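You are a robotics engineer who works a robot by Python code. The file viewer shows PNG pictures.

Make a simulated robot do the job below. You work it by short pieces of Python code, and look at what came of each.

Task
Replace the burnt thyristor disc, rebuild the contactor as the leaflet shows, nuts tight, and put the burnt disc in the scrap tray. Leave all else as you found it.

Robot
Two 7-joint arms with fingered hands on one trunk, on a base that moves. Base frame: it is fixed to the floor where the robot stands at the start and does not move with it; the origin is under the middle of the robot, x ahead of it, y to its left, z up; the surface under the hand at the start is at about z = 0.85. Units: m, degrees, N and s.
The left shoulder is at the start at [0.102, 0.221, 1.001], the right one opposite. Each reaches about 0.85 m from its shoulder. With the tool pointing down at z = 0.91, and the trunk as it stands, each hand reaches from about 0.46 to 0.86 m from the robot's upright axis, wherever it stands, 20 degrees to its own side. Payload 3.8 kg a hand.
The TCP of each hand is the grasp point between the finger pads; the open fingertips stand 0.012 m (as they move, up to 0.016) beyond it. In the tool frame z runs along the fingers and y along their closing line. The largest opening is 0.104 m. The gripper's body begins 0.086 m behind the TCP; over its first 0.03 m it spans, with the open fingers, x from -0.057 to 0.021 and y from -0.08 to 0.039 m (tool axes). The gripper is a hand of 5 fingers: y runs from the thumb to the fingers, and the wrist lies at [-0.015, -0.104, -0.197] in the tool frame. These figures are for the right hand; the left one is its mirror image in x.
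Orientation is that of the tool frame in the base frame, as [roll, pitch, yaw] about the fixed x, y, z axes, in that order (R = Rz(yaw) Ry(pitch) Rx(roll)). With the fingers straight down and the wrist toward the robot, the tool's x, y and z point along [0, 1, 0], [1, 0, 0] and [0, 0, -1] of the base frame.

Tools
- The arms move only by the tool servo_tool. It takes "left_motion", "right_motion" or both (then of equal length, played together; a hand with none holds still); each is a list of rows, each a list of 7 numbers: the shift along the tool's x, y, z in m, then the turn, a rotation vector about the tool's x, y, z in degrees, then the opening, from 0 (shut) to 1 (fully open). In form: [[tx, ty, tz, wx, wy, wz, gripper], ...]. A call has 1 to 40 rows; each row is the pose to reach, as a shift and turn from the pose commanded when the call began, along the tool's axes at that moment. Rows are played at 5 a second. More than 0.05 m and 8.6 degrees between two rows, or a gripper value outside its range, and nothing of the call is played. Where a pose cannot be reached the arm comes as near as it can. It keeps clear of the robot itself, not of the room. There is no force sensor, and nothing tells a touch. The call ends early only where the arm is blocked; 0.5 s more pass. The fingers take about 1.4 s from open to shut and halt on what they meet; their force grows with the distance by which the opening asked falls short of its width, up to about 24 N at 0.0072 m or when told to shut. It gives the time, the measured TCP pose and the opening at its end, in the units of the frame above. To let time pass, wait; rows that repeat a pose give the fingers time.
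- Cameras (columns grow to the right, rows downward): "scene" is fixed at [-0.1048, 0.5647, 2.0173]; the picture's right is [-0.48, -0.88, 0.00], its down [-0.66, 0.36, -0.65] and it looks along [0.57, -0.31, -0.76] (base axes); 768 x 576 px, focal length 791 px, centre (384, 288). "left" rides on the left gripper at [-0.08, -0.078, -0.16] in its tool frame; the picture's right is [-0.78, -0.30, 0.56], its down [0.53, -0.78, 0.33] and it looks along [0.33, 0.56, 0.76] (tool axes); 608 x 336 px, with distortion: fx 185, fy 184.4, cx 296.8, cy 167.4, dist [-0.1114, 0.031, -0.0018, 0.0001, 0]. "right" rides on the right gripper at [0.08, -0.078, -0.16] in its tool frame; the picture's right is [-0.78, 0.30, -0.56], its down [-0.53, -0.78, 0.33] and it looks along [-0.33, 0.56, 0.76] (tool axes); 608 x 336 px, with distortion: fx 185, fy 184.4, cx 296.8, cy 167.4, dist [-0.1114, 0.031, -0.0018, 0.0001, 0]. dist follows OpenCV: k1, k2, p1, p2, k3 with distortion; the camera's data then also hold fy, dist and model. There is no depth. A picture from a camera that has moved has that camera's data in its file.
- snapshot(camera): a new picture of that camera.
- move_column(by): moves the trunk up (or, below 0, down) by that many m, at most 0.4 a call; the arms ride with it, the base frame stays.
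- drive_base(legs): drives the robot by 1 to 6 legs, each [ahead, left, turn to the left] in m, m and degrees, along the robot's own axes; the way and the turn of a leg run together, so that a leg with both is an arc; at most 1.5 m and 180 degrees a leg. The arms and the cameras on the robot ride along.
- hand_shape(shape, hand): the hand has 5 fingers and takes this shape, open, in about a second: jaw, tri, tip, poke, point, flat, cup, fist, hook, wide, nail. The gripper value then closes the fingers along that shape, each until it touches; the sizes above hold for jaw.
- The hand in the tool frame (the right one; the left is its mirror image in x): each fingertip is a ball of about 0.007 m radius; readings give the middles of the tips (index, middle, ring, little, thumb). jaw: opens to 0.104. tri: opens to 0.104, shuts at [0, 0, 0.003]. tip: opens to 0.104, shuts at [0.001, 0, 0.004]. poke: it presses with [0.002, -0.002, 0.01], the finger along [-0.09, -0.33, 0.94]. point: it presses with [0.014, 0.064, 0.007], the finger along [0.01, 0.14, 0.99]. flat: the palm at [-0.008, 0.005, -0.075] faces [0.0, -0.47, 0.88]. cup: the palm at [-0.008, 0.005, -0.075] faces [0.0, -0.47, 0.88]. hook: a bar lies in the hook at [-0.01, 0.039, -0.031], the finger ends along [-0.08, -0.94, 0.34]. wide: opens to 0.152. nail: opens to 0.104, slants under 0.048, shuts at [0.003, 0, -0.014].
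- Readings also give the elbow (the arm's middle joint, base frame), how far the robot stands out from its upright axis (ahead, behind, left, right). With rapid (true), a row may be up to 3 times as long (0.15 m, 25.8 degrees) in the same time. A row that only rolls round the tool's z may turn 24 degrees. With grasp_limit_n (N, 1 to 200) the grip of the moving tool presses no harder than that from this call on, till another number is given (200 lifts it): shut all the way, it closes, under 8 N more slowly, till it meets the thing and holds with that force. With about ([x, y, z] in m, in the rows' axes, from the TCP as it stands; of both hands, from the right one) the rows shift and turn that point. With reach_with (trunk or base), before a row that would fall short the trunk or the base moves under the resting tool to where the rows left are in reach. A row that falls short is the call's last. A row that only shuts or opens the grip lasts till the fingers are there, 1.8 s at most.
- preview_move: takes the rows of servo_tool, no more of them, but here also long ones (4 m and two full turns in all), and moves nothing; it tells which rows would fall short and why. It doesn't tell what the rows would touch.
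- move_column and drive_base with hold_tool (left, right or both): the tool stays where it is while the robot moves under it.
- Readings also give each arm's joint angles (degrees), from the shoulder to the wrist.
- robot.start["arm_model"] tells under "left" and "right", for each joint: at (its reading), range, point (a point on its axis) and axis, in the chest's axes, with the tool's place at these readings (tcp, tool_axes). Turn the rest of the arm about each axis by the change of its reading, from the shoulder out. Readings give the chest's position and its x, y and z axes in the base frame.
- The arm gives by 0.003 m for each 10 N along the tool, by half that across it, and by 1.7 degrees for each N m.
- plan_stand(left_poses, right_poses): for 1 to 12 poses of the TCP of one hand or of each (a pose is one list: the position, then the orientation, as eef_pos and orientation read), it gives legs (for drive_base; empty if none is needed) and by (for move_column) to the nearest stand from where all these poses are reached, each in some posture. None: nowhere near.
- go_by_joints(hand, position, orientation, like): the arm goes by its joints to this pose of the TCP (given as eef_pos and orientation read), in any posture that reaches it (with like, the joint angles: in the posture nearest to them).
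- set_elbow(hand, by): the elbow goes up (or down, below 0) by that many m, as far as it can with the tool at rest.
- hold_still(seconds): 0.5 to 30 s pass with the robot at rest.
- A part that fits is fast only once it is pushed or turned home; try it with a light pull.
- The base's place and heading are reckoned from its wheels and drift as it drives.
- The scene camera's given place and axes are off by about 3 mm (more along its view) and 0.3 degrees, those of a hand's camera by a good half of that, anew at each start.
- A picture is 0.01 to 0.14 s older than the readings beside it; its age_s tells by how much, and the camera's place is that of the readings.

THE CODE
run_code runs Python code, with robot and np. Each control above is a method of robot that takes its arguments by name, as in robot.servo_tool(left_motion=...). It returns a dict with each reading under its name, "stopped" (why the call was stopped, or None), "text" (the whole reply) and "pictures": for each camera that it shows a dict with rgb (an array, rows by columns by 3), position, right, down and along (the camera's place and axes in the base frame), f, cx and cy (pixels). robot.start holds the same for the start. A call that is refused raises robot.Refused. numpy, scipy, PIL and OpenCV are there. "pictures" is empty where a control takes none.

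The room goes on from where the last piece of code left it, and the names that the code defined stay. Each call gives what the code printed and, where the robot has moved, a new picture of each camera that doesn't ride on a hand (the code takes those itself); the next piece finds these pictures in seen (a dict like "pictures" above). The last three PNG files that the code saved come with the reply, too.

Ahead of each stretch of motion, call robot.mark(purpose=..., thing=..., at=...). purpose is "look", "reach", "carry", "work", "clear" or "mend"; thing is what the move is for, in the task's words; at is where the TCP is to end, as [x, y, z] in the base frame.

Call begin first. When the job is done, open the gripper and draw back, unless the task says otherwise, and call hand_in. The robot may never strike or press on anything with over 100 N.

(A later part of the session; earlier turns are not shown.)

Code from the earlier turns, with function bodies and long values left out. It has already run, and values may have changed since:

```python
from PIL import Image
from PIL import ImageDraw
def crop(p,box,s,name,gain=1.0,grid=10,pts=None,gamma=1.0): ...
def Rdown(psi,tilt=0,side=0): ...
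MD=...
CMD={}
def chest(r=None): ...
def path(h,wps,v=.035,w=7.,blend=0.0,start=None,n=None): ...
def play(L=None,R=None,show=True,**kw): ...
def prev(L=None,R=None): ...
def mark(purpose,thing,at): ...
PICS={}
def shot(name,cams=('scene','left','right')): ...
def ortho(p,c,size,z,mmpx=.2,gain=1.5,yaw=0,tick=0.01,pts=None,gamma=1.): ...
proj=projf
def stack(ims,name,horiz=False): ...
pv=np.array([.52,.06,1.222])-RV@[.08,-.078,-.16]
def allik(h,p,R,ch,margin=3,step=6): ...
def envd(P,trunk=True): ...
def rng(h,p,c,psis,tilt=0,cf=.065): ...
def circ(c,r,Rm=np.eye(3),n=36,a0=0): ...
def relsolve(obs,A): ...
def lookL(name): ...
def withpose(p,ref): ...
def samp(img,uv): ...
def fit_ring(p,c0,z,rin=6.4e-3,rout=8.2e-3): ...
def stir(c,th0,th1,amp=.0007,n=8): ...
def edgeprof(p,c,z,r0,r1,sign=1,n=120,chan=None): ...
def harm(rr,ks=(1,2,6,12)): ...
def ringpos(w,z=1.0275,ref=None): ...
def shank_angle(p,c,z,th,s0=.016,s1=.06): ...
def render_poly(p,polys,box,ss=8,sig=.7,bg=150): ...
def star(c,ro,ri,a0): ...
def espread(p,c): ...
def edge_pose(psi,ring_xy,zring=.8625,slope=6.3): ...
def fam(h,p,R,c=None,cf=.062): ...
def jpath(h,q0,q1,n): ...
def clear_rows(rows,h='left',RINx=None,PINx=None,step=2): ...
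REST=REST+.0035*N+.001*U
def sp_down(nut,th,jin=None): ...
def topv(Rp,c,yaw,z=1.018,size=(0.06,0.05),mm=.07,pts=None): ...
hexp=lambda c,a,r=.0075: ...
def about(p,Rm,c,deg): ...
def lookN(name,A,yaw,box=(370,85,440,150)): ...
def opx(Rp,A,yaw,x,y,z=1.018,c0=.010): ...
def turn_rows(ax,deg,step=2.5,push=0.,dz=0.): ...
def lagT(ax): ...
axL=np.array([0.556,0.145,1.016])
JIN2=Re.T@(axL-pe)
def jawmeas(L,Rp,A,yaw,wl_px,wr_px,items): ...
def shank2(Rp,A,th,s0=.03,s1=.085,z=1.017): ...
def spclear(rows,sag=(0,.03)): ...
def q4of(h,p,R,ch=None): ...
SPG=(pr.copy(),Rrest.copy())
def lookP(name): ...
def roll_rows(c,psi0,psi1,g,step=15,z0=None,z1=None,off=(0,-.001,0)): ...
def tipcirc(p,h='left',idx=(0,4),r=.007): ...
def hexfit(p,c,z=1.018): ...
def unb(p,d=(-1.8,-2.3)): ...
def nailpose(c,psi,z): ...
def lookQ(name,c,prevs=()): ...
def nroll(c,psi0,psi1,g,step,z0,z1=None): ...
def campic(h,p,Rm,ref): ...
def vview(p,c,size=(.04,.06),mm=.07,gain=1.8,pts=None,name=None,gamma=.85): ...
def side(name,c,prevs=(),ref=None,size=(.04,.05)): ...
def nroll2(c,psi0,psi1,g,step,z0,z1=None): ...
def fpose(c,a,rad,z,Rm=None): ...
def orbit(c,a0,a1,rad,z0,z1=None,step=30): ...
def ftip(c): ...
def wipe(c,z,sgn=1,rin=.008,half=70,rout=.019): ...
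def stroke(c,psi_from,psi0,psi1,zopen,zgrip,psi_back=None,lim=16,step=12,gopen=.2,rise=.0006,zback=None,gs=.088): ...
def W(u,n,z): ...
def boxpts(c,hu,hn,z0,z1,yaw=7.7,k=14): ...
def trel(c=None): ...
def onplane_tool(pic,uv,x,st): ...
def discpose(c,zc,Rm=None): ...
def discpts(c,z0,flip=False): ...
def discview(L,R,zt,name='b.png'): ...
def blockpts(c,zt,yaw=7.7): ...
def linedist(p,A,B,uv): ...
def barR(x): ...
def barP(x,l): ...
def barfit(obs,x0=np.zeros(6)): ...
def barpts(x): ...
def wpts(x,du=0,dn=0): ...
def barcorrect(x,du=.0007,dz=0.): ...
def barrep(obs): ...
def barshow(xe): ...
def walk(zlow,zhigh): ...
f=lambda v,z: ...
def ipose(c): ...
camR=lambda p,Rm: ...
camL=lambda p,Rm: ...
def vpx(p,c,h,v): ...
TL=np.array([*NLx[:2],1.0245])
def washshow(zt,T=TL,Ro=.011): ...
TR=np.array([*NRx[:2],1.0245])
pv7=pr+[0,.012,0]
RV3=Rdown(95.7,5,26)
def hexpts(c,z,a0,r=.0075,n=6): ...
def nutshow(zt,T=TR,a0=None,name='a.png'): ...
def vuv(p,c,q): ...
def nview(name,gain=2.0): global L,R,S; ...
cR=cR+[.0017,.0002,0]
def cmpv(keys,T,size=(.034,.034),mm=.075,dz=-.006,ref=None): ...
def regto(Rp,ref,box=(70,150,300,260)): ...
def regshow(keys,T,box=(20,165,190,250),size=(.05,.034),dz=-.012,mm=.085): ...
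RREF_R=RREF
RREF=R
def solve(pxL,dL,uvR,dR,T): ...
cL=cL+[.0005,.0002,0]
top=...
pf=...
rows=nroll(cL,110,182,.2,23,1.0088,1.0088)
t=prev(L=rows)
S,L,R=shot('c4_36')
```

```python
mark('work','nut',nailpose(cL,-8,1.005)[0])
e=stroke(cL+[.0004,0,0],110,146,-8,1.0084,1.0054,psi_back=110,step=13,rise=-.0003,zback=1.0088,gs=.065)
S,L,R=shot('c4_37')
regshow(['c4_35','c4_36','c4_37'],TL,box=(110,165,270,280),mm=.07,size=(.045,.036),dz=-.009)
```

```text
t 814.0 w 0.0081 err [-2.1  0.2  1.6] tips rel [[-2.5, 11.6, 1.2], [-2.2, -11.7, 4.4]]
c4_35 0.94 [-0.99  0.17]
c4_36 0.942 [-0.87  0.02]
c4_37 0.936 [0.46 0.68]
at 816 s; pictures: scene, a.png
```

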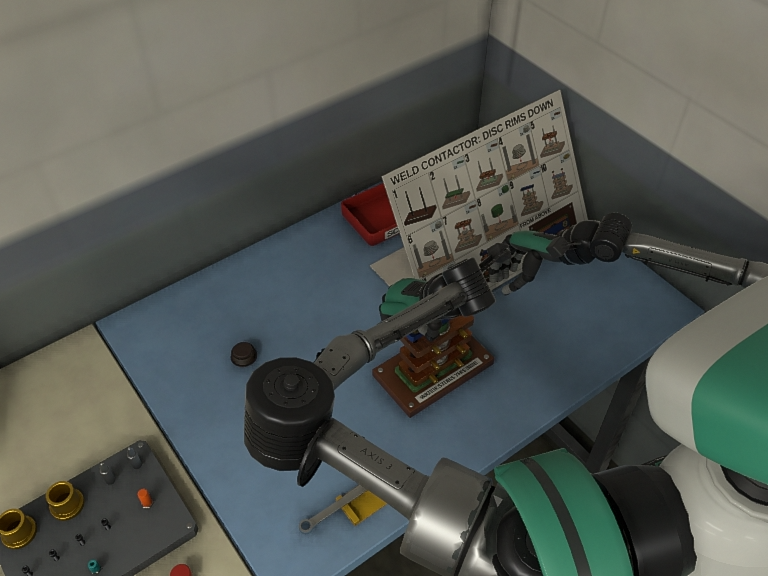

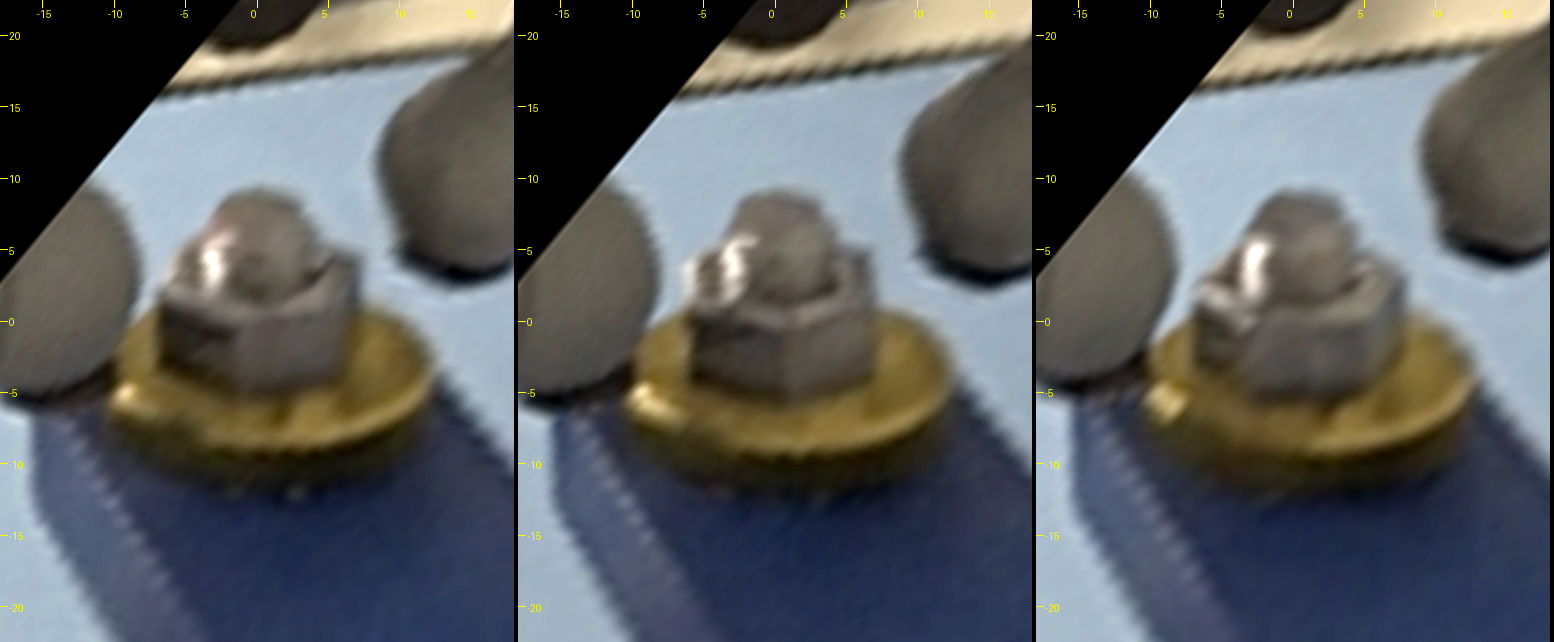

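```python
out=[]
for k,q in PICS.items():
    if k[1]=='r' and not k[0].startswith(('c3_','c4_')):
        for nm,T in (('L',TL),('R',TR)):
            v=T-q['position']; d=np.linalg.norm(v); el=np.degrees(np.arcsin(-v[2]/d)); uv=proj(q,T)[0]
            if d<.30 and el<50 and 0<uv[0]<608 and 0<uv[1]<336: out.append((k[0],nm,round(q['state']['time_s']),round(d,3),round(el),uv.round().tolist()))
for o in out: print(o)
```

```text
('turned', 'L', 62, np.float64(0.296), 42, [67.0, 36.0])
('palmup', 'L', 70, np.float64(0.293), 43, [70.0, 37.0])
('c2_20', 'R', 147, np.float64(0.299), 44, [49.0, 40.0])
('c2_21', 'R', 150, np.float64(0.3), 44, [49.0, 40.0])
('c2_22', 'R', 152, np.float64(0.299), 44, [49.0, 40.0])
('c2_25', 'R', 156, np.float64(0.3), 44, [56.0, 41.0])
('c2_26', 'R', 157, np.float64(0.3), 44, [50.0, 40.0])
('c2_27', 'R', 158, np.float64(0.3), 44, [51.0, 40.0])
('c2_28', 'R', 159, np.float64(0.3), 44, [51.0, 40.0])
('c2_29', 'R', 161, np.float64(0.3), 44, [50.0, 40.0])
('c2_30', 'R', 162, np.float64(0.3), 44, [50.0, 40.0])
('c2_31', 'R', 165, np.float64(0.3), 44, [51.0, 40.0])
('c2_32', 'R', 167, np.float64(0.3), 44, [50.0, 40.0])
('c2_34', 'L', 170, np.float64(0.251), 25, [17.0, 67.0])
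('c2_34', 'R', 170, np.float64(0.176), 38, [144.0, 119.0])
('c2_35', 'L', 172, np.float64(0.25), 25, [16.0, 66.0])
('c2_35', 'R', 172, np.float64(0.175), 38, [145.0, 118.0])
('c2_36', 'L', 173, np.float64(0.25), 25, [15.0, 66.0])
('c2_36', 'R', 173, np.float64(0.176), 38, [144.0, 118.0])
('c2_37', 'L', 174, np.float64(0.25), 25, [15.0, 66.0])
('c2_37', 'R', 174, np.float64(0.175), 38, [144.0, 118.0])
('c2_38', 'L', 178, np.float64(0.25), 25, [15.0, 66.0])
('c2_38', 'R', 178, np.float64(0.176), 38, [144.0, 118.0])
('c2_39', 'L', 186, np.float64(0.251), 25, [16.0, 66.0])
('c2_39', 'R', 186, np.float64(0.177), 38, [144.0, 118.0])
('c2_40', 'L', 203, np.float64(0.251), 25, [17.0, 66.0])
('c2_40', 'R', 203, np.float64(0.177), 38, [144.0, 118.0])
('c2_41', 'L', 206, np.float64(0.251), 25, [17.0, 66.0])
('c2_41', 'R', 206, np.float64(0.177), 38, [144.0, 118.0])
('c2_42', 'L', 208, np.float64(0.251), 25, [14.0, 65.0])
('c2_42', 'R', 208, np.float64(0.176), 37, [143.0, 118.0])
('c2_43', 'L', 209, np.float64(0.251), 25, [18.0, 66.0])
('c2_43', 'R', 209, np.float64(0.177), 38, [145.0, 118.0])
('c2_44', 'L', 212, np.float64(0.251), 25, [16.0, 66.0])
('c2_44', 'R', 212, np.float64(0.176), 38, [144.0, 118.0])
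('c2_45', 'L', 214, np.float64(0.251), 25, [15.0, 66.0])
('c2_45', 'R', 214, np.float64(0.176), 37, [143.0, 118.0])
('c2_46', 'L', 219, np.float64(0.251), 25, [18.0, 66.0])
('c2_46', 'R', 219, np.float64(0.177), 38, [144.0, 118.0])
('c2_47', 'L', 223, np.float64(0.251), 25, [16.0, 66.0])
('c2_47', 'R', 223, np.float64(0.177), 38, [144.0, 118.0])
('c2_48', 'L', 225, np.float64(0.251), 25, [16.0, 66.0])
('c2_48', 'R', 225, np.float64(0.177), 38, [144.0, 118.0])
('c2_49', 'L', 226, np.float64(0.251), 25, [17.0, 66.0])
('c2_49', 'R', 226, np.float64(0.176), 38, [144.0, 118.0])
('c2_50', 'L', 247, np.float64(0.251), 25, [17.0, 66.0])
('c2_50', 'R', 247, np.float64(0.177), 38, [144.0, 118.0])
('c2_51', 'L', 256, np.float64(0.25), 25, [15.0, 64.0])
('c2_51', 'R', 256, np.float64(0.175), 37, [145.0, 116.0])
('c2_52', 'L', 282, np.float64(0.25), 25, [17.0, 65.0])
('c2_52', 'R', 282, np.float64(0.175), 37, [145.0, 116.0])
('c2_53', 'L', 306, np.float64(0.251), 25, [21.0, 67.0])
('c2_53', 'R', 306, np.float64(0.177), 38, [146.0, 118.0])
('c2_54', 'L', 310, np.float64(0.251), 25, [20.0, 67.0])
('c2_54', 'R', 310, np.float64(0.176), 38, [146.0, 118.0])
('c2_55', 'L', 312, np.float64(0.251), 25, [20.0, 67.0])
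('c2_55', 'R', 312, np.float64(0.176), 38, [146.0, 118.0])
('c2_56', 'L', 313, np.float64(0.25), 26, [17.0, 68.0])
('c2_56', 'R', 313, np.float64(0.175), 38, [144.0, 119.0])
('c2_57', 'L', 315, np.float64(0.25), 26, [18.0, 68.0])
('c2_57', 'R', 315, np.float64(0.176), 38, [145.0, 119.0])
('c2_58', 'R', 317, np.float64(0.248), 25, [10.0, 60.0])
('c2_59', 'R', 326, np.float64(0.248), 24, [5.0, 58.0])
('c2_60', 'R', 357, np.float64(0.247), 24, [5.0, 58.0])
('c2_61', 'R', 395, np.float64(0.248), 25, [10.0, 61.0])
('c2_62', 'R', 396, np.float64(0.247), 25, [9.0, 61.0])
('c2_63', 'R', 404, np.float64(0.247), 25, [10.0, 61.0])
('c2_64', 'R', 405, np.float64(0.247), 25, [11.0, 62.0])
('c2_65', 'R', 410, np.float64(0.248), 25, [10.0, 61.0])
('c2_66', 'R', 413, np.float64(0.248), 25, [9.0, 61.0])
('c2_67', 'R', 415, np.float64(0.18), 35, [125.0, 110.0])
('c2_68', 'R', 416, np.float64(0.18), 35, [125.0, 110.0])
('c2_69', 'R', 420, np.float64(0.18), 34, [125.0, 108.0])
('c2_70', 'R', 421, np.float64(0.181), 35, [126.0, 109.0])
('c2_71', 'R', 423, np.float64(0.181), 35, [126.0, 109.0])
('c2_72', 'R', 426, np.float64(0.181), 35, [126.0, 109.0])
('c2_73', 'R', 429, np.float64(0.181), 35, [126.0, 109.0])
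('c2_74', 'R', 430, np.float64(0.181), 35, [125.0, 110.0])
('c2_75', 'R', 433, np.float64(0.181), 35, [125.0, 108.0])
('c2_76', 'R', 434, np.float64(0.181), 35, [125.0, 108.0])
('c2_77', 'R', 437, np.float64(0.181), 35, [128.0, 109.0])
('c2_78', 'R', 439, np.float64(0.18), 35, [128.0, 109.0])
('c2_79', 'R', 443, np.float64(0.18), 35, [127.0, 109.0])
('c2_80', 'R', 445, np.float64(0.179), 35, [124.0, 109.0])
('c2_81', 'R', 448, np.float64(0.18), 35, [127.0, 110.0])
('c2_82', 'R', 449, np.float64(0.18), 35, [126.0, 108.0])
('c2_83', 'R', 451, np.float64(0.18), 35, [126.0, 108.0])
at 816 s; pictures: none, as the robot has not moved
```

```python
def vv(k,T,mm=.08,dz=-.007): 
    im=vview(PICS[k,'r'],T+[0,0,dz],size=(.034,.03),mm=mm,gain=2.0); ImageDraw.Draw(im).text((200,400),k,fill='white'); return im
r1=[vv(k,TL) for k in ('c2_34','c2_39','c2_47','c4_37')]
r2=[vv(k,TR) for k in ('c2_34','c2_50','c4_19','c4_37')]
stack(r1,'a.png',True); stack(r2,'b.png',True)
stack([vv(k,TR) for k in ('c2_58','c2_59','c2_60','c4_18')],'c.png',True)
```

```text
at 816 s; pictures: a.png, b.png, c.png
```

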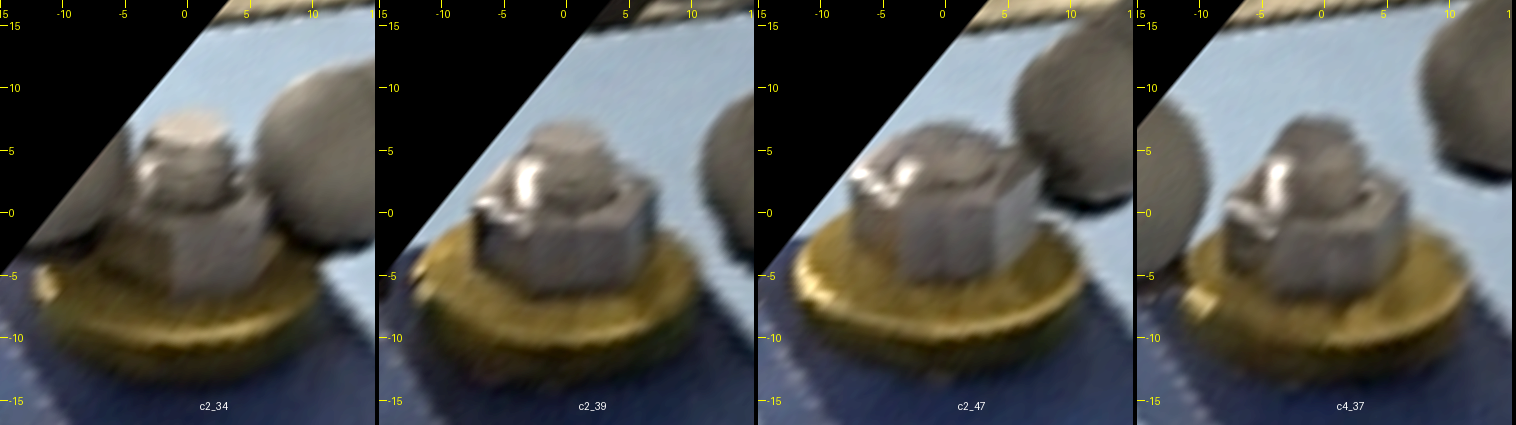

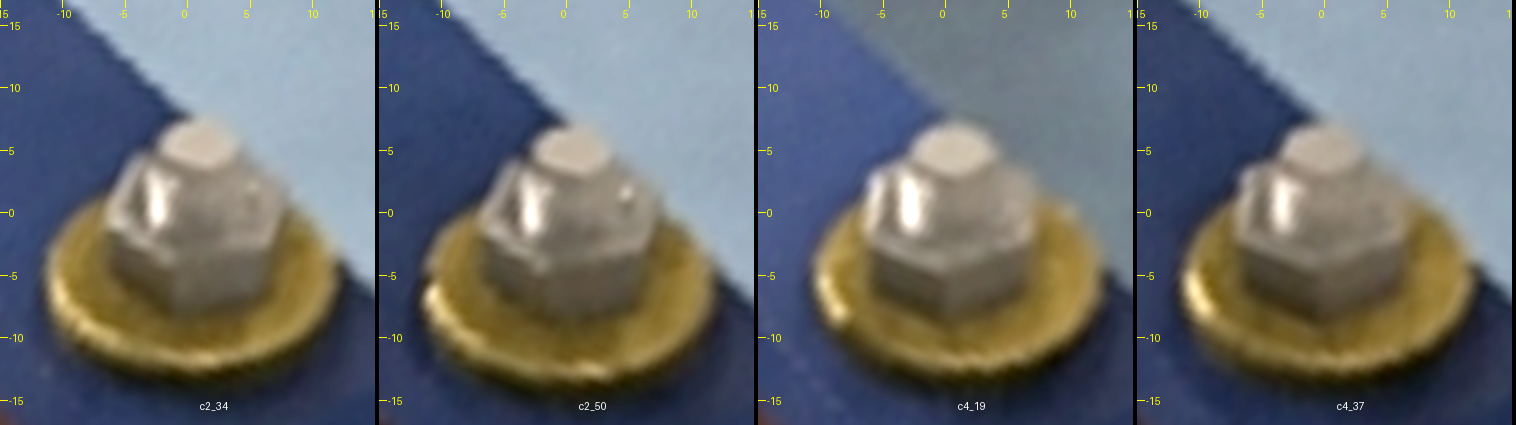

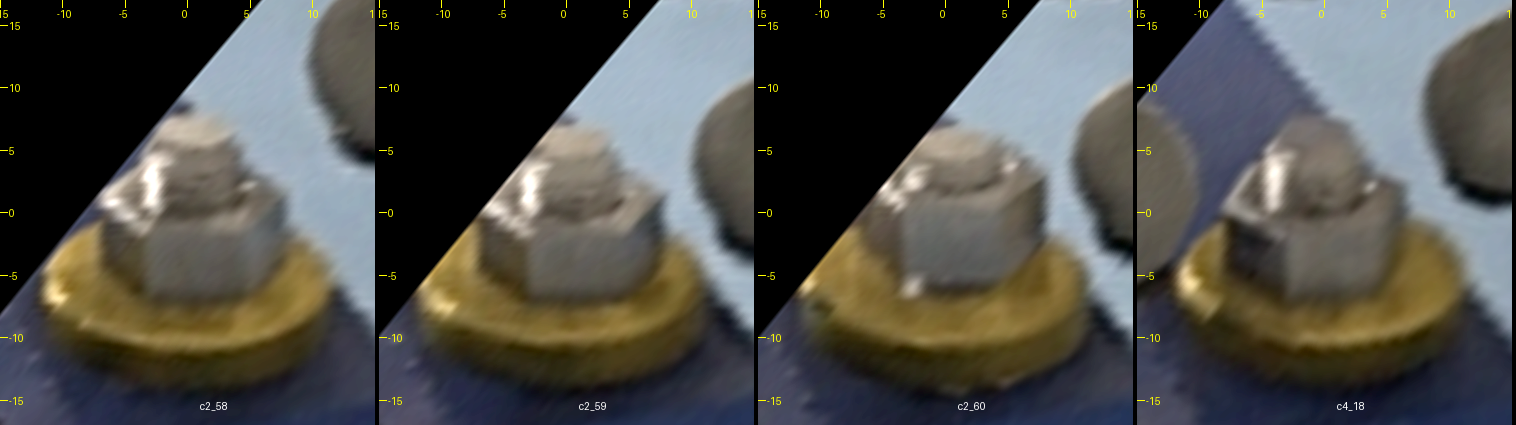

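```python
mark('work','nut',nailpose(cL,-8,1.005)[0])
e=stroke(cL+[.0008,0,0],110,172,32,1.0082,1.0052,psi_back=110,step=12,rise=-.0002,zback=1.0088,gs=.06)
S,L,R=shot('c4_38')
regshow(['c4_36','c4_37','c4_38'],TL,box=(110,165,270,280),mm=.07,size=(.045,.036),dz=-.009)
for k,q in PICS.items():
    if k[1]=='r' and 85<q['state']['time_s']<172: print(k[0],round(q['state']['time_s']),np.round(q['state']['left_eef_pos'],3),np.round(q['state']['left_orientation'],1))
```

```text
t 821.5 w 0.0089 err [-1.3 -0.9  1. ] tips rel [[-1.7, 12.2, 1.1], [-2.0, -12.9, 2.7]]
c4_36 0.942 [-0.87  0.02]
c4_37 0.936 [0.46 0.68]
c4_38 0.944 [-1.    0.02]
ringL5 87 [0.441 0.186 1.022] [-98.3   0.1 -44.8]
ringL6 88 [0.44  0.189 1.016] [-98.3   0.  -44.9]
ringL7 90 [0.443 0.189 1.017] [-98.3   0.2 -46. ]
back_rest 95 [0.427 0.313 0.917] [171.8 -20.1  94.8]
edge_down 97 [0.415 0.318 0.877] [174.3 -21.6  97.7]
edge_free 102 [0.407 0.406 0.902] [-179.9   10.2   95. ]
ring_grasp 104 [0.419 0.413 0.866] [179.9   0.1  86.8]
c2_0 104 [0.419 0.413 0.866] [179.9   0.1  86.8]
c2_1 106 [0.419 0.413 0.866] [-180.     0.1   86.8]
c2_2 107 [0.42  0.412 0.9  ] [-180.     0.1   86.8]
c2_3 110 [0.579 0.292 1.035] [179.9  -0.1  72. ]
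c2_4 112 [0.578 0.283 1.017] [179.9   0.   73.1]
c2_5 113 [0.574 0.267 1.02 ] [179.9   0.   73.4]
c2_6 114 [0.56  0.266 1.017] [-179.8    0.2   80.4]
c2_7 116 [0.528 0.264 1.018] [179.8   0.   94.6]
c2_8 118 [0.482 0.241 1.016] [179.8   0.3 118.3]
c2_9 121 [0.46  0.141 1.04 ] [-179.8   -0.2  133.2]
c2_10 122 [0.466 0.138 1.018] [-179.8   -0.1  133.1]
c2_11 124 [0.476 0.126 1.019] [-179.8   -0.1  133.1]
c2_12_0 124 [0.472 0.122 1.02 ] [-179.8    0.2  135.5]
c2_12_1 125 [0.47  0.117 1.018] [-179.8    0.2  138.3]
c2_12_2 126 [0.468 0.113 1.017] [-179.9    0.2  140.4]
c2_12_3 127 [0.465 0.11  1.018] [-179.8   -0.1  143.1]
c2_12_4 128 [0.463 0.105 1.018] [-179.8   -0.1  145. ]
c2_13 130 [0.45  0.036 1.018] [179.8   0.1 177.4]
c2_14 134 [0.407 0.388 0.906] [179.9   0.   88.5]
c2_15 136 [0.404 0.393 0.864] [179.9   0.1  88.5]
c2_16 138 [0.423 0.393 0.914] [-179.9   -0.1   88.5]
c2_17 142 [0.557 0.144 1.05 ] [-179.8    0.2    7.6]
c2_18 144 [0.555 0.145 1.024] [-179.9    0.     7.8]
c2_19 146 [0.557 0.14  1.026] [179.4   0.5  82.6]
c2_20 147 [0.554 0.146 1.036] [179.9   0.   82.8]
c2_21 150 [0.556 0.144 1.038] [179.7   0.2   7.6]
c2_22 152 [0.555 0.145 1.021] [179.9   0.1   7.7]
c2_23 153 [0.554 0.144 1.023] [179.4   0.   37.6]
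c2_24 154 [0.554 0.146 1.023] [-180.     0.3   37.7]
c2_25 156 [0.555 0.147 1.025] [179.8   0.2  37.6]
c2_26 157 [0.556 0.144 1.038] [-180.     0.3   37.6]
c2_27 158 [0.555 0.144 1.04 ] [-180.     0.3   37.6]
c2_28 159 [0.553 0.146 1.029] [179.9   0.    7.5]
c2_29 161 [0.56  0.147 1.004] [179.9   0.1   7.5]
c2_30 162 [0.561 0.144 1.004] [179.9  -0.2   7.6]
c2_31 165 [0.559 0.145 1.007] [180.   -0.1   7.6]
c2_32 167 [0.559 0.147 1.008] [179.7   0.2  52.6]
c2_33 168 [0.559 0.151 1.008] [179.8  -0.1  82.9]
c2_34 170 [0.559 0.151 1.008] [179.8  -0.2  82.9]
c2_35 172 [0.557 0.152 1.007] [179.7   0.4 107.9]
at 823 s; pictures: scene, a.png
```

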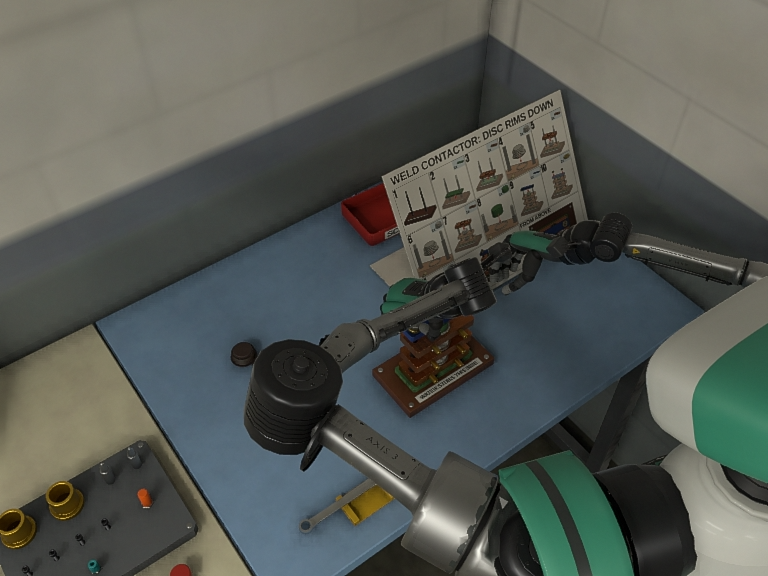

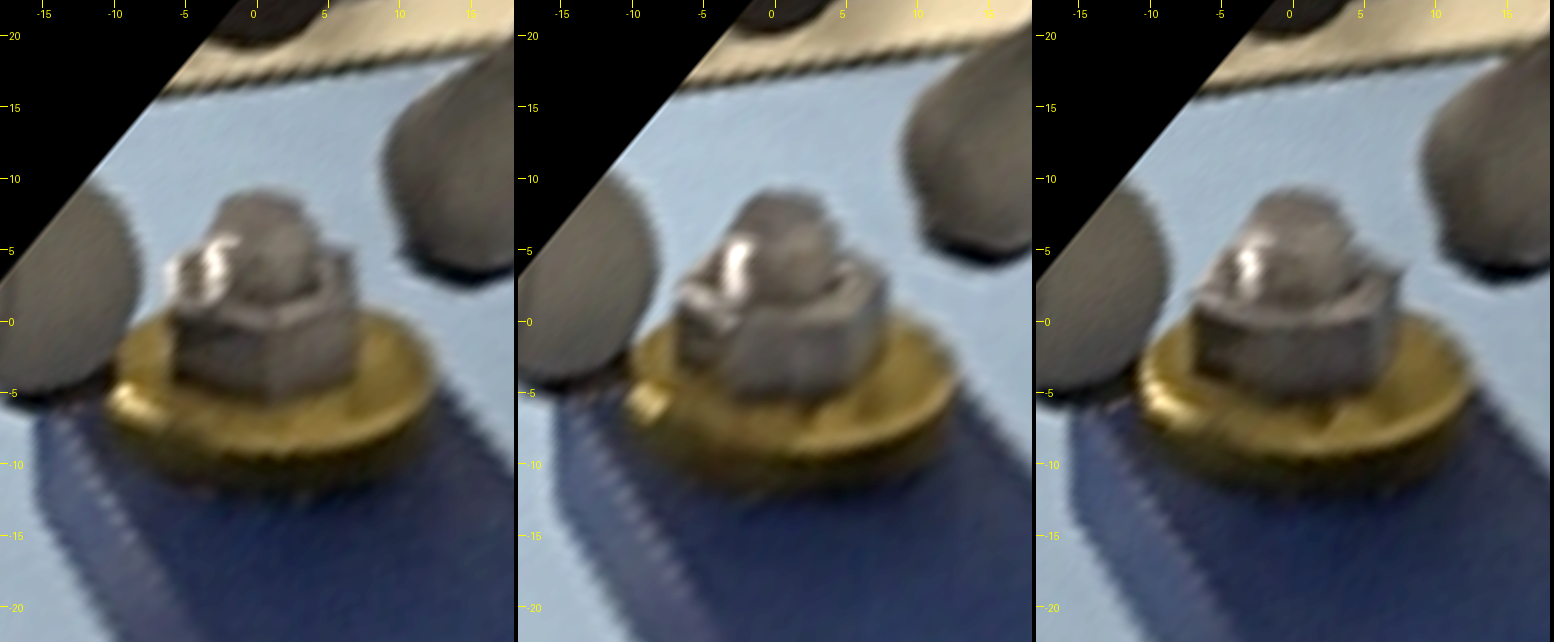

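```python
pr,Rr=CMD['right']; p0,R0_=CMD['left']
pa,Ra_=nailpose(cR,174,1.0086)
rowsR=path('right',[(pv7,RV3,.15)],v=.022)
rowsL=path('left',[(p0+[0,0,.022],Rdown(116),.2,.011),(pa+[0,0,.022],Rdown(164),.2),(pa,Ra_,.2,.011)],v=.02,w=7.5,blend=.5)
print(len(rowsL),len(rowsR),[round(a[2],4) for a,b,c in rowsL],[round(a[1],4) for a,b,c in rowsL])
t=prev(L=rowsL,R=rowsR); print(t[:100]); assert t.lower().startswith('every')
mark('reach','nut',pa)
play(L=rowsL,R=rowsR,grasp_limit_n=16)
TT=TR; RREF_L=RREF
S,L,R=shot('c4_39'); RREF=R
crop(L,(280,180,320,215),16,'a.png',gain=1.8)
```

```text
12 6 [np.float64(1.014), np.float64(1.0244), np.float64(1.0306), np.float64(1.0308), np.float64(1.0307), np.float64(1.0307), np.float64(1.0307), np.float64(1.0306), np.float64(1.0304), np.float64(1.0242), np.float64(1.0138), np.float64(1.0086)] [np.float64(0.149), np.float64(0.149), np.float64(0.1433), np.float64(0.1292), np.float64(0.1149), np.float64(0.1006), np.float64(0.0863), np.float64(0.072), np.float64(0.058), np.float64(0.0522), np.float64(0.0522), np.float64(0.0522)]
every row is in reach
left fingertips at the last pose, as now bent (base frame): [[0.572, 0.07, 1.0
left t=826.3 p=[0.5671 0.0543 1.0077] o=[-180.    -0.4  173.9] w=0.0209 q=[96, 6, -106, 61, 82, -110, 148] | err mm [-1.2  2.1 -0.9] deg [ 0.   0.4 -0.1]
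right t=826.3 p=[ 0.6163 -0.1494  0.9571] o=[174.  -25.9  98.1] w=0.0161 q=[68, 38, -74, 72, -92, 37, -167] | err mm [-1.5  0.8 -0.5] deg [ 0.1 -0.4 -0.2]
at 826 s; pictures: scene, a.png
```

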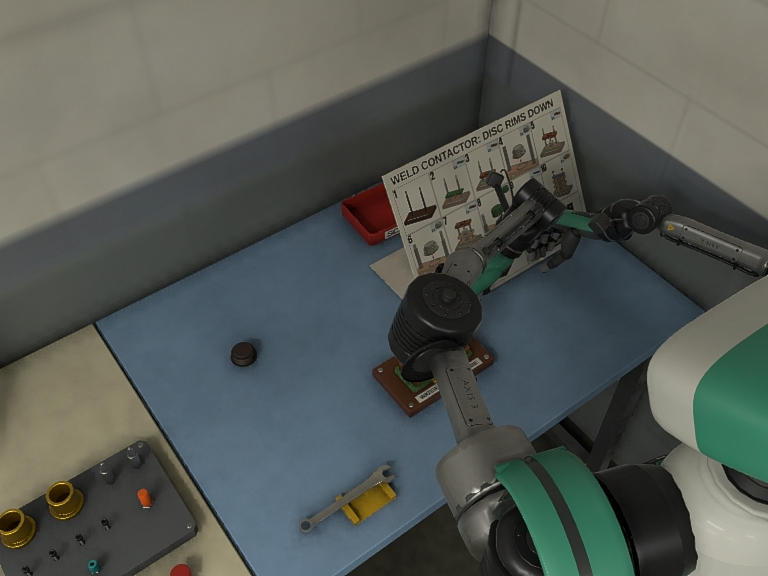

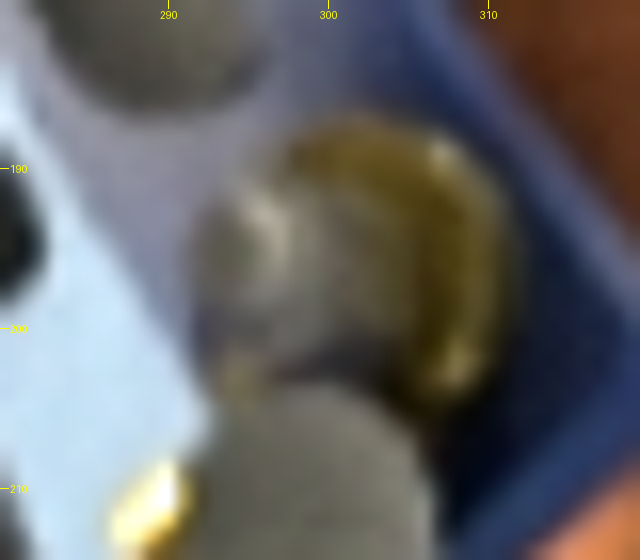

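```python
mark('work','nut',nailpose(cR,-6,1.005)[0])
e=stroke(cR+[.0006,-.0003,0],174,174,-6,1.008,1.005,psi_back=105,step=13,rise=-.0003,zback=1.0086,gs=.065)
S,L,R=shot('c4_40'); RREF=RREF_R
regshow(['c4_17','c4_18','c4_40'],TR,mm=.07,size=(.045,.036),dz=-.009)
```

```text
t 831.0 w 0.0084 err [-1.   0.2  1.5] tips rel [[-0.5, 10.9, 1.6], [0.5, -13.4, 3.2]]
c4_17 0.979 [ 0.05 -0.36]
c4_18 0.978 [ 0.14 -0.3 ]
c4_40 0.978 [ 1.58 -0.47]
at 833 s; pictures: scene, a.png
```

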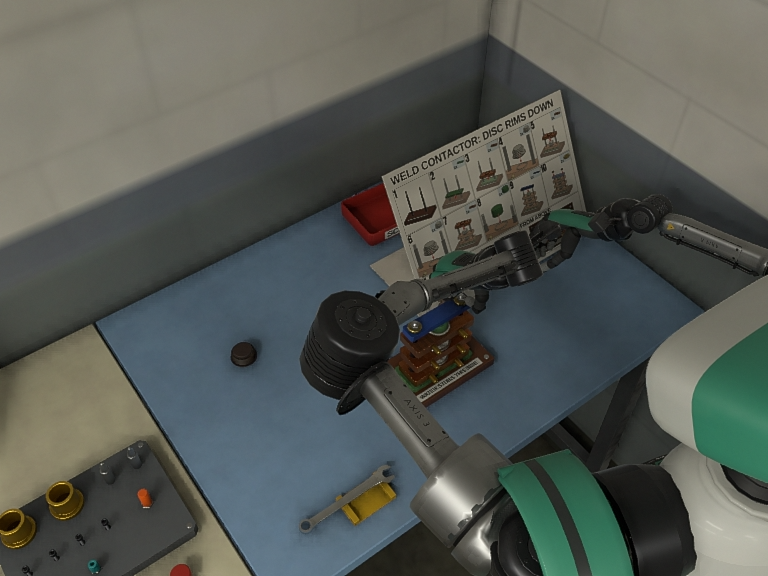

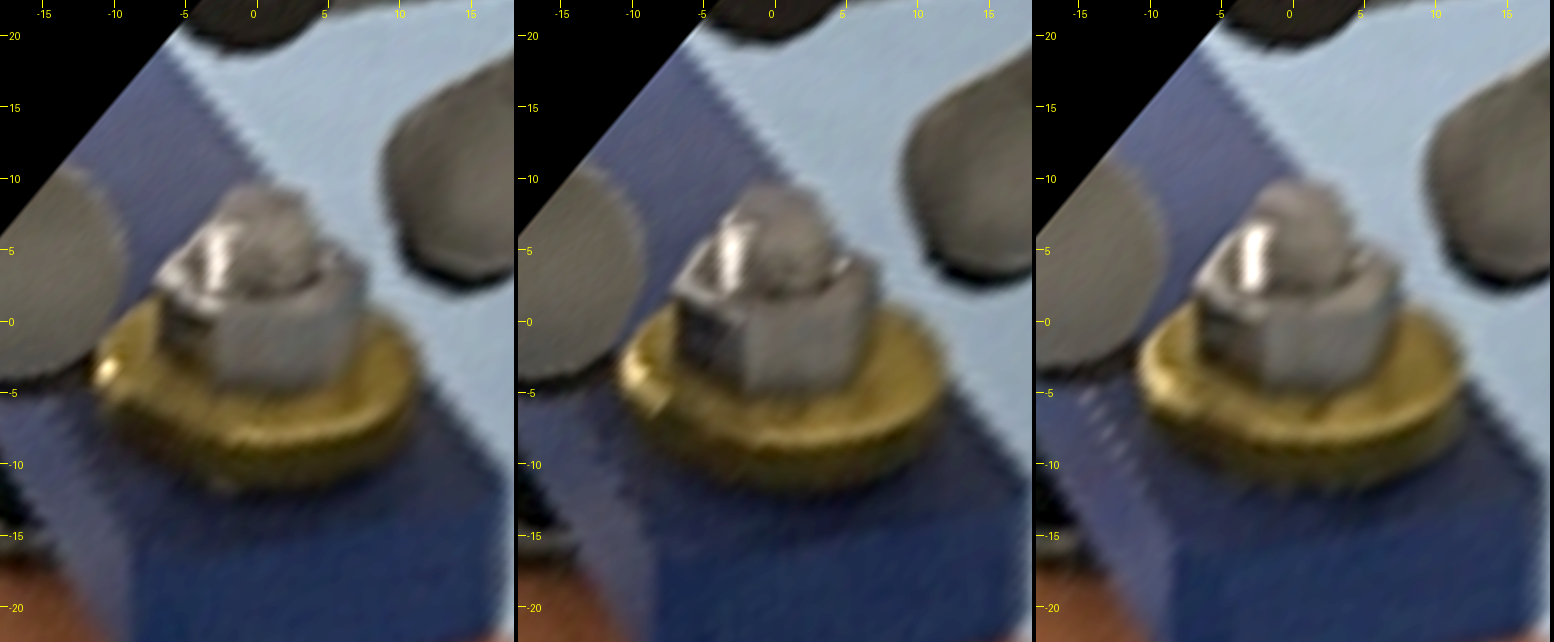

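```python
print(SPG,JIN2,pv,REST,axL if 'axL' in globals() else None)
stack([crop(PICS[k,'l'],(200,90,470,290),3,None,gain=1.4) for k in ('c2_0','c2_1')],'a.png',True)
stack([crop(PICS[k,'l'],(200,90,470,290),3,None,gain=1.4) for k in ('c2_2','c2_15')],'b.png',True)
ortho(unb(S,(-.5,-.9)),(.41,.345),(.10,.22),.868,mmpx=.16).save('c.png')
```

```text
(array([0.4044, 0.3937, 0.8655]), array([[ 0.0227,  0.9997,  0.    ],
       [ 0.9997, -0.0227, -0.    ],
       [-0.    ,  0.    , -1.    ]])) [-0.1201  0.019   0.002 ] [0.6264 0.026  1.062 ] [0.4073 0.3195 0.862 ] [0.556 0.145 1.016]
at 833 s; pictures: a.png, b.png, c.png
```

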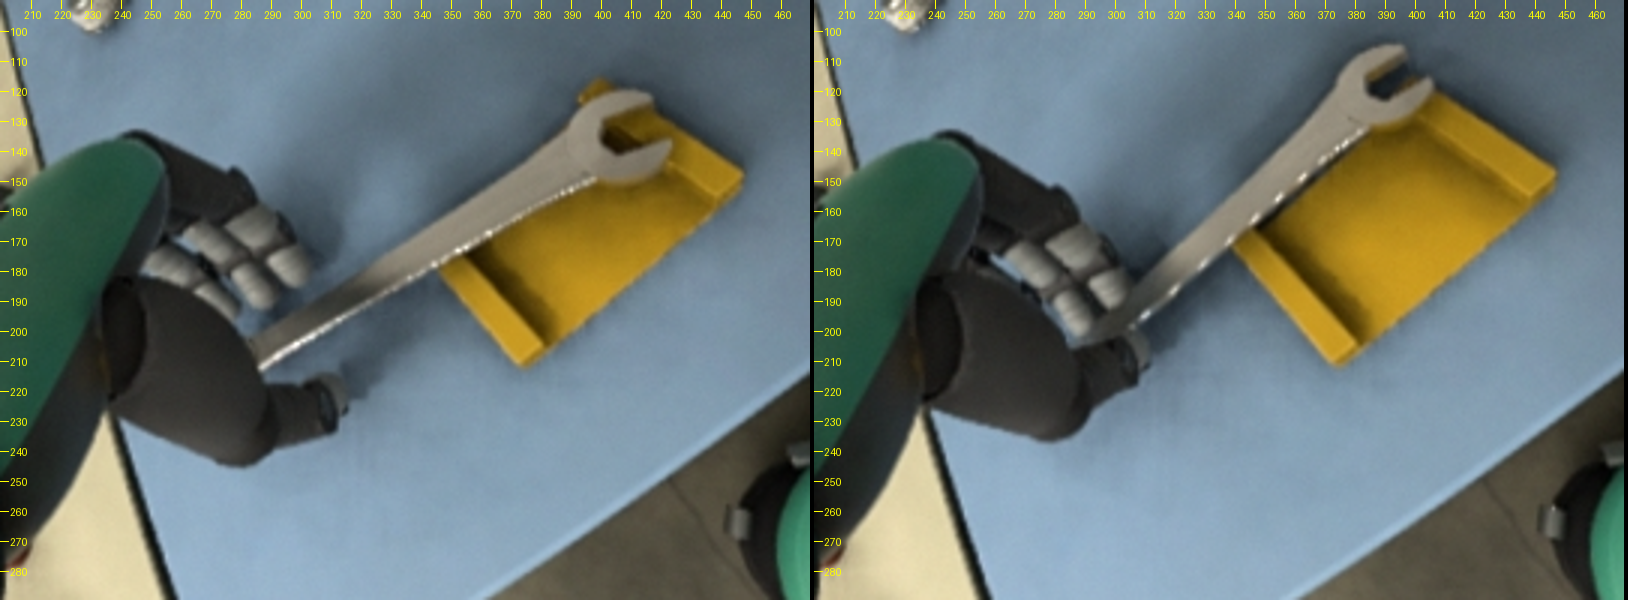

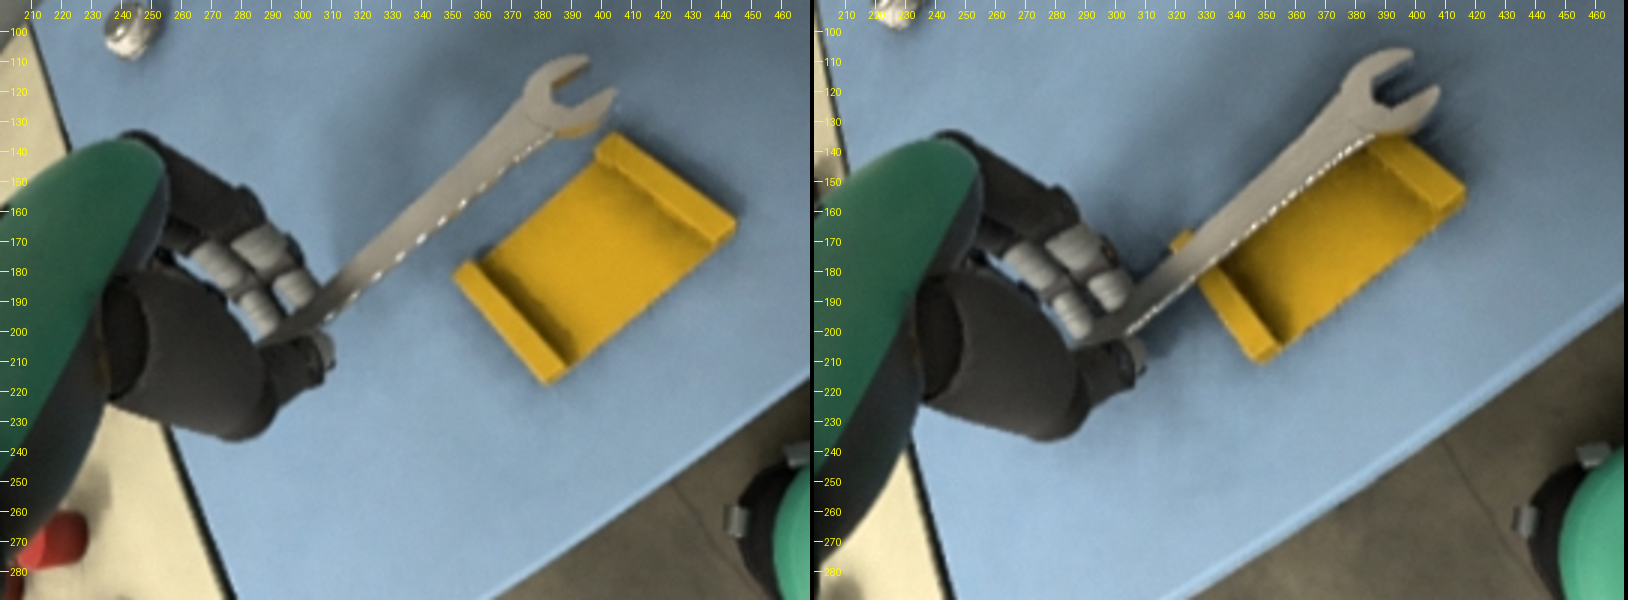

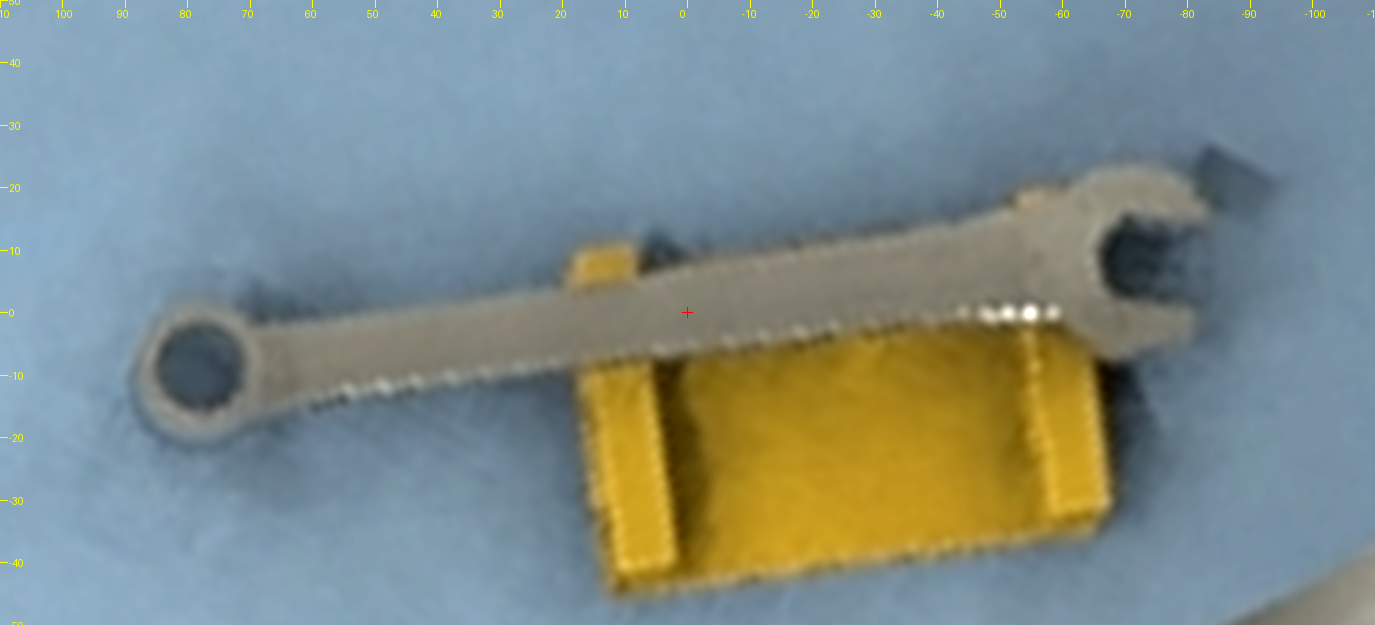

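```python
for k in ('c2_0','c2_5','c2_11','c2_13','c2_15','c4_40'):
    s=PICS[k,'l']['state']; print(k,s['robot x, y, heading'],s['chest position'],s['trunk travel left (down, up)'],s['left_joint angles'],s['right_eef_pos'],s['right_joint angles'],s['left_shape'])
def sppose(ax,th,z=1.018,back=0.,dth=10.):
    Rh=Rdown(th-dth); ph=np.radians(th-15); p_=np.array([ax[0],ax[1],z])+back*np.array([np.cos(ph),np.sin(ph),0])-(Rh@JIN2)*[1,1,0]; return p_,Rh
print(sppose(axL,83.4),sppose([.570,.050],143.1))
for nm,ax in (('L',axL),('R',np.array([.570,.050]))):
    print(nm,[(th,round(q4of('left',*sppose(ax,th)))) for th in range(20,221,10)])
print(MD['left'].keys(), robot.start['arm_model']['left'] if False else '')
```

```text
c2_0 [0.0266, 0.0752, -11.8] [0.0115, 0.0799, 1.2482] [-0.322, 0.134] [79.7, 108.4, -117.0, 129.3, 25.2, -32.7, 65.7] [0.6265, 0.0244, 1.0623] [93.0, 12.4, -87.9, 67.3, -101.6, 56.6, -162.0] jaw
c2_5 [0.0266, 0.0753, -11.8] [0.0095, 0.0811, 1.2524] [-0.322, 0.134] [83.8, 77.4, -86.2, 115.0, 62.9, -56.2, 40.7] [0.6266, 0.0245, 1.0623] [92.5, 12.3, -88.1, 67.0, -101.7, 56.2, -162.1] jaw
c2_11 [0.0266, 0.0753, -11.8] [0.01, 0.0807, 1.2481] [-0.322, 0.134] [105.4, 36.6, -107.7, 118.2, 68.2, -102.8, 134.8] [0.6278, 0.0252, 1.0624] [93.1, 12.5, -87.8, 67.4, -101.6, 56.7, -161.9] jaw
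c2_13 [0.0266, 0.0752, -11.8] [0.0105, 0.0794, 1.2495] [-0.322, 0.134] [110.4, 7.2, -114.9, 87.7, 104.7, -106.0, 172.6] [0.5815, -0.217, 1.072] [93.7, 47.4, -87.4, 87.7, -102.7, 58.2, -157.9] jaw
c2_15 [0.0267, 0.0753, -11.8] [0.0103, 0.0812, 1.2513] [-0.322, 0.134] [88.0, 109.4, -126.3, 133.0, 20.1, -37.9, 69.2] [0.5811, -0.217, 1.0708] [93.3, 47.3, -87.6, 87.6, -102.8, 57.9, -157.9] jaw
c4_40 [0.0266, 0.0753, -11.8] [0.0078, 0.0803, 1.2597] [-0.331, 0.126] [103.9, 28.0, -111.8, 98.8, 59.9, -78.7, 104.1] [0.6162, -0.1491, 0.9575] [67.9, 38.3, -74.5, 72.0, -91.9, 37.0, -166.4] nail
(array([0.5721, 0.2655, 1.018 ]), array([[ 0.2857,  0.9583,  0.    ],
       [ 0.9583, -0.2857, -0.    ],
       [ 0.    ,  0.    , -1.    ]])) (array([0.4741, 0.1247, 1.018 ]), array([[-0.6833,  0.7302,  0.    ],
       [ 0.7302,  0.6833,  0.    ],
       [ 0.    ,  0.    , -1.    ]]))
L [(20, 55), (30, 67), (40, 77), (50, 87), (60, 96), (70, 104), (80, 112), (90, 119), (100, 124), (110, 129), (120, 132), (130, 133), (140, 132), (150, 129), (160, 125), (170, 119), (180, 112), (190, 105), (200, 97), (210, 88), (220, 78)]
R [(20, 43), (30, 59), (40, 71), (50, 82), (60, 92), (70, 100), (80, 107), (90, 113), (100, 118), (110, 121), (120, 122), (130, 121), (140, 119), (150, 114), (160, 109), (170, 102), (180, 93), (190, 84), (200, 74), (210, 62), (220, 47)]
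dict_keys(['at', 'rng', 'pt', 'ax', 'tcp', 'R']) 
at 833 s; pictures: none, as the robot has not moved
```

```python
print(MD['left']['rng'].T)
ch=chest()
def feas(p_,R_,ch=ch,cf=.062,margin=3):
    g=[a for a in allik('left',p_,R_,ch,margin=margin,step=4) if a[1]>cf and a[0][5]<0 and a[0][0]>30]
    return g
axR=np.array([.570,.050,1.016])
for nm,ax in (('L',axL),('R',axR)):
    for th in list(range(20,221,10)):
        g=feas(*sppose(ax,th)); 
        if g:
            g.sort(key=lambda a:a[2][2]); a=g[len(g)//2]; print(nm,th,len(g),a[0].round(0).astype(int).tolist(),round(max(x_[1] for x_ in g),3))
        else: print(nm,th,0)
```

```text
[[ -66.  -23. -147.    2. -164. -115. -172.]
 [ 170.  147.  147.  144.  164.  115.  172.]]
L 20 30 [90, 41, -94, 55, 124, -65, -63] 0.087
L 30 38 [87, 49, -88, 67, 115, -59, -49] 0.097
L 40 39 [68, 54, -61, 77, 93, -63, -32] 0.104
L 50 40 [51, 53, -38, 87, 77, -69, -19] 0.105
L 60 39 [35, 45, -16, 96, 59, -78, -10] 0.105
L 70 24 [39, 61, -31, 104, 63, -67, 10] 0.105
L 80 15 [47, 71, -46, 112, 60, -63, 30] 0.105
L 90 10 [79, 78, -83, 119, 56, -60, 51] 0.105
L 100 9 [79, 78, -84, 124, 50, -68, 66] 0.105
L 110 10 [80, 76, -85, 129, 47, -78, 80] 0.105
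L 120 12 [82, 73, -87, 132, 46, -88, 93] 0.105
L 130 14 [93, 67, -99, 133, 49, -95, 108] 0.105
L 140 11 [113, 57, -119, 132, 60, -96, 126] 0.105
L 150 11 [118, 47, -125, 129, 71, -96, 141] 0.105
L 160 11 [123, 37, -128, 125, 82, -94, 153] 0.105
L 170 11 [123, 30, -128, 119, 92, -94, 162] 0.105
L 180 7 [128, 18, -135, 112, 106, -88, 167] 0.105
L 190 2 [134, 4, -143, 105, 124, -80, 167] 0.105
L 200 0
L 210 0
L 220 3 [105, 12, -115, 78, 116, -108, -168] 0.103
R 20 37 [84, 26, -80, 43, 111, -67, -57] 0.089
R 30 39 [73, 32, -60, 59, 89, -68, -40] 0.1
R 40 42 [64, 36, -48, 71, 75, -70, -26] 0.105
R 50 42 [53, 36, -36, 82, 62, -74, -13] 0.105
R 60 40 [48, 39, -33, 92, 54, -75, 0] 0.105
R 70 39 [43, 40, -31, 100, 47, -78, 14] 0.105
R 80 29 [51, 52, -47, 107, 48, -74, 36] 0.105
R 90 22 [71, 59, -72, 113, 49, -72, 58] 0.105
R 100 22 [77, 59, -81, 118, 46, -79, 74] 0.105
R 110 23 [78, 56, -82, 121, 44, -88, 86] 0.105
R 120 21 [91, 52, -96, 122, 49, -93, 103] 0.105
R 130 16 [110, 43, -116, 121, 62, -91, 122] 0.105
R 140 15 [116, 34, -121, 119, 72, -91, 135] 0.105
R 150 15 [120, 24, -125, 114, 83, -90, 146] 0.105
R 160 14 [123, 15, -128, 109, 95, -88, 154] 0.105
R 170 14 [123, 8, -129, 102, 105, -89, 160] 0.105
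R 180 14 [121, 4, -128, 93, 111, -93, 165] 0.105
R 190 6 [126, -8, -138, 84, 129, -87, 164] 0.105
R 200 2 [124, -14, -142, 74, 138, -91, 167] 0.105
R 210 0
R 220 0
at 833 s; pictures: none, as the robot has not moved
```

```python
p0,R0_=CMD['left']; pS,RS=SPG
rowsL=path('left',[(p0+[0,0,.034],None,.2,.014),((.52,.19,1.035),Rdown(98),.2),((.455,.33,.95),Rdown(91),.2),(pS+[.004,0,.05],RS,.2)],v=.035,blend=.8)
pr,Rr=CMD['right']
rowsR=[(pr,Rr,.15)]*3+path('right',[((.622,-.11,1.05),Rdown(102,2,14),.15),(pv,Rdown(118),.15)],v=.028,w=5,blend=.8)
print(len(rowsL),len(rowsR),[round(q4of('left',a,b)) for a,b,c in rowsL]); clear_rows(rowsL); clear_rows(rowsR,'right')
t=prev(L=rowsL,R=rowsR); print(t[:600])
```

```text
16 13 [98, 98, 100, 105, 112, 118, 123, 127, 131, 134, 135, 136, 137, 137, 137, 137]
-14 1 2 15 59 109 86 60
75 75 91 110 101 65 52
every row is in reach
left fingertips at the last pose, as now bent (base frame): [[0.425, 0.391, 0.929], [0.403, 0.403, 0.963], [0.401, 0.419, 0.972], [0.4, 0.43, 0.978], [0.389, 0.393, 0.931]]
right fingertips at the last pose, as now bent (base frame): [[0.636, 0.039, 1.057], [0.644, 0.025, 1.057], [0.653, 0.011, 1.062], [0.661, -0.002, 1.074], [0.612, 0.02, 1.058]]
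at 833 s; pictures: scene
```

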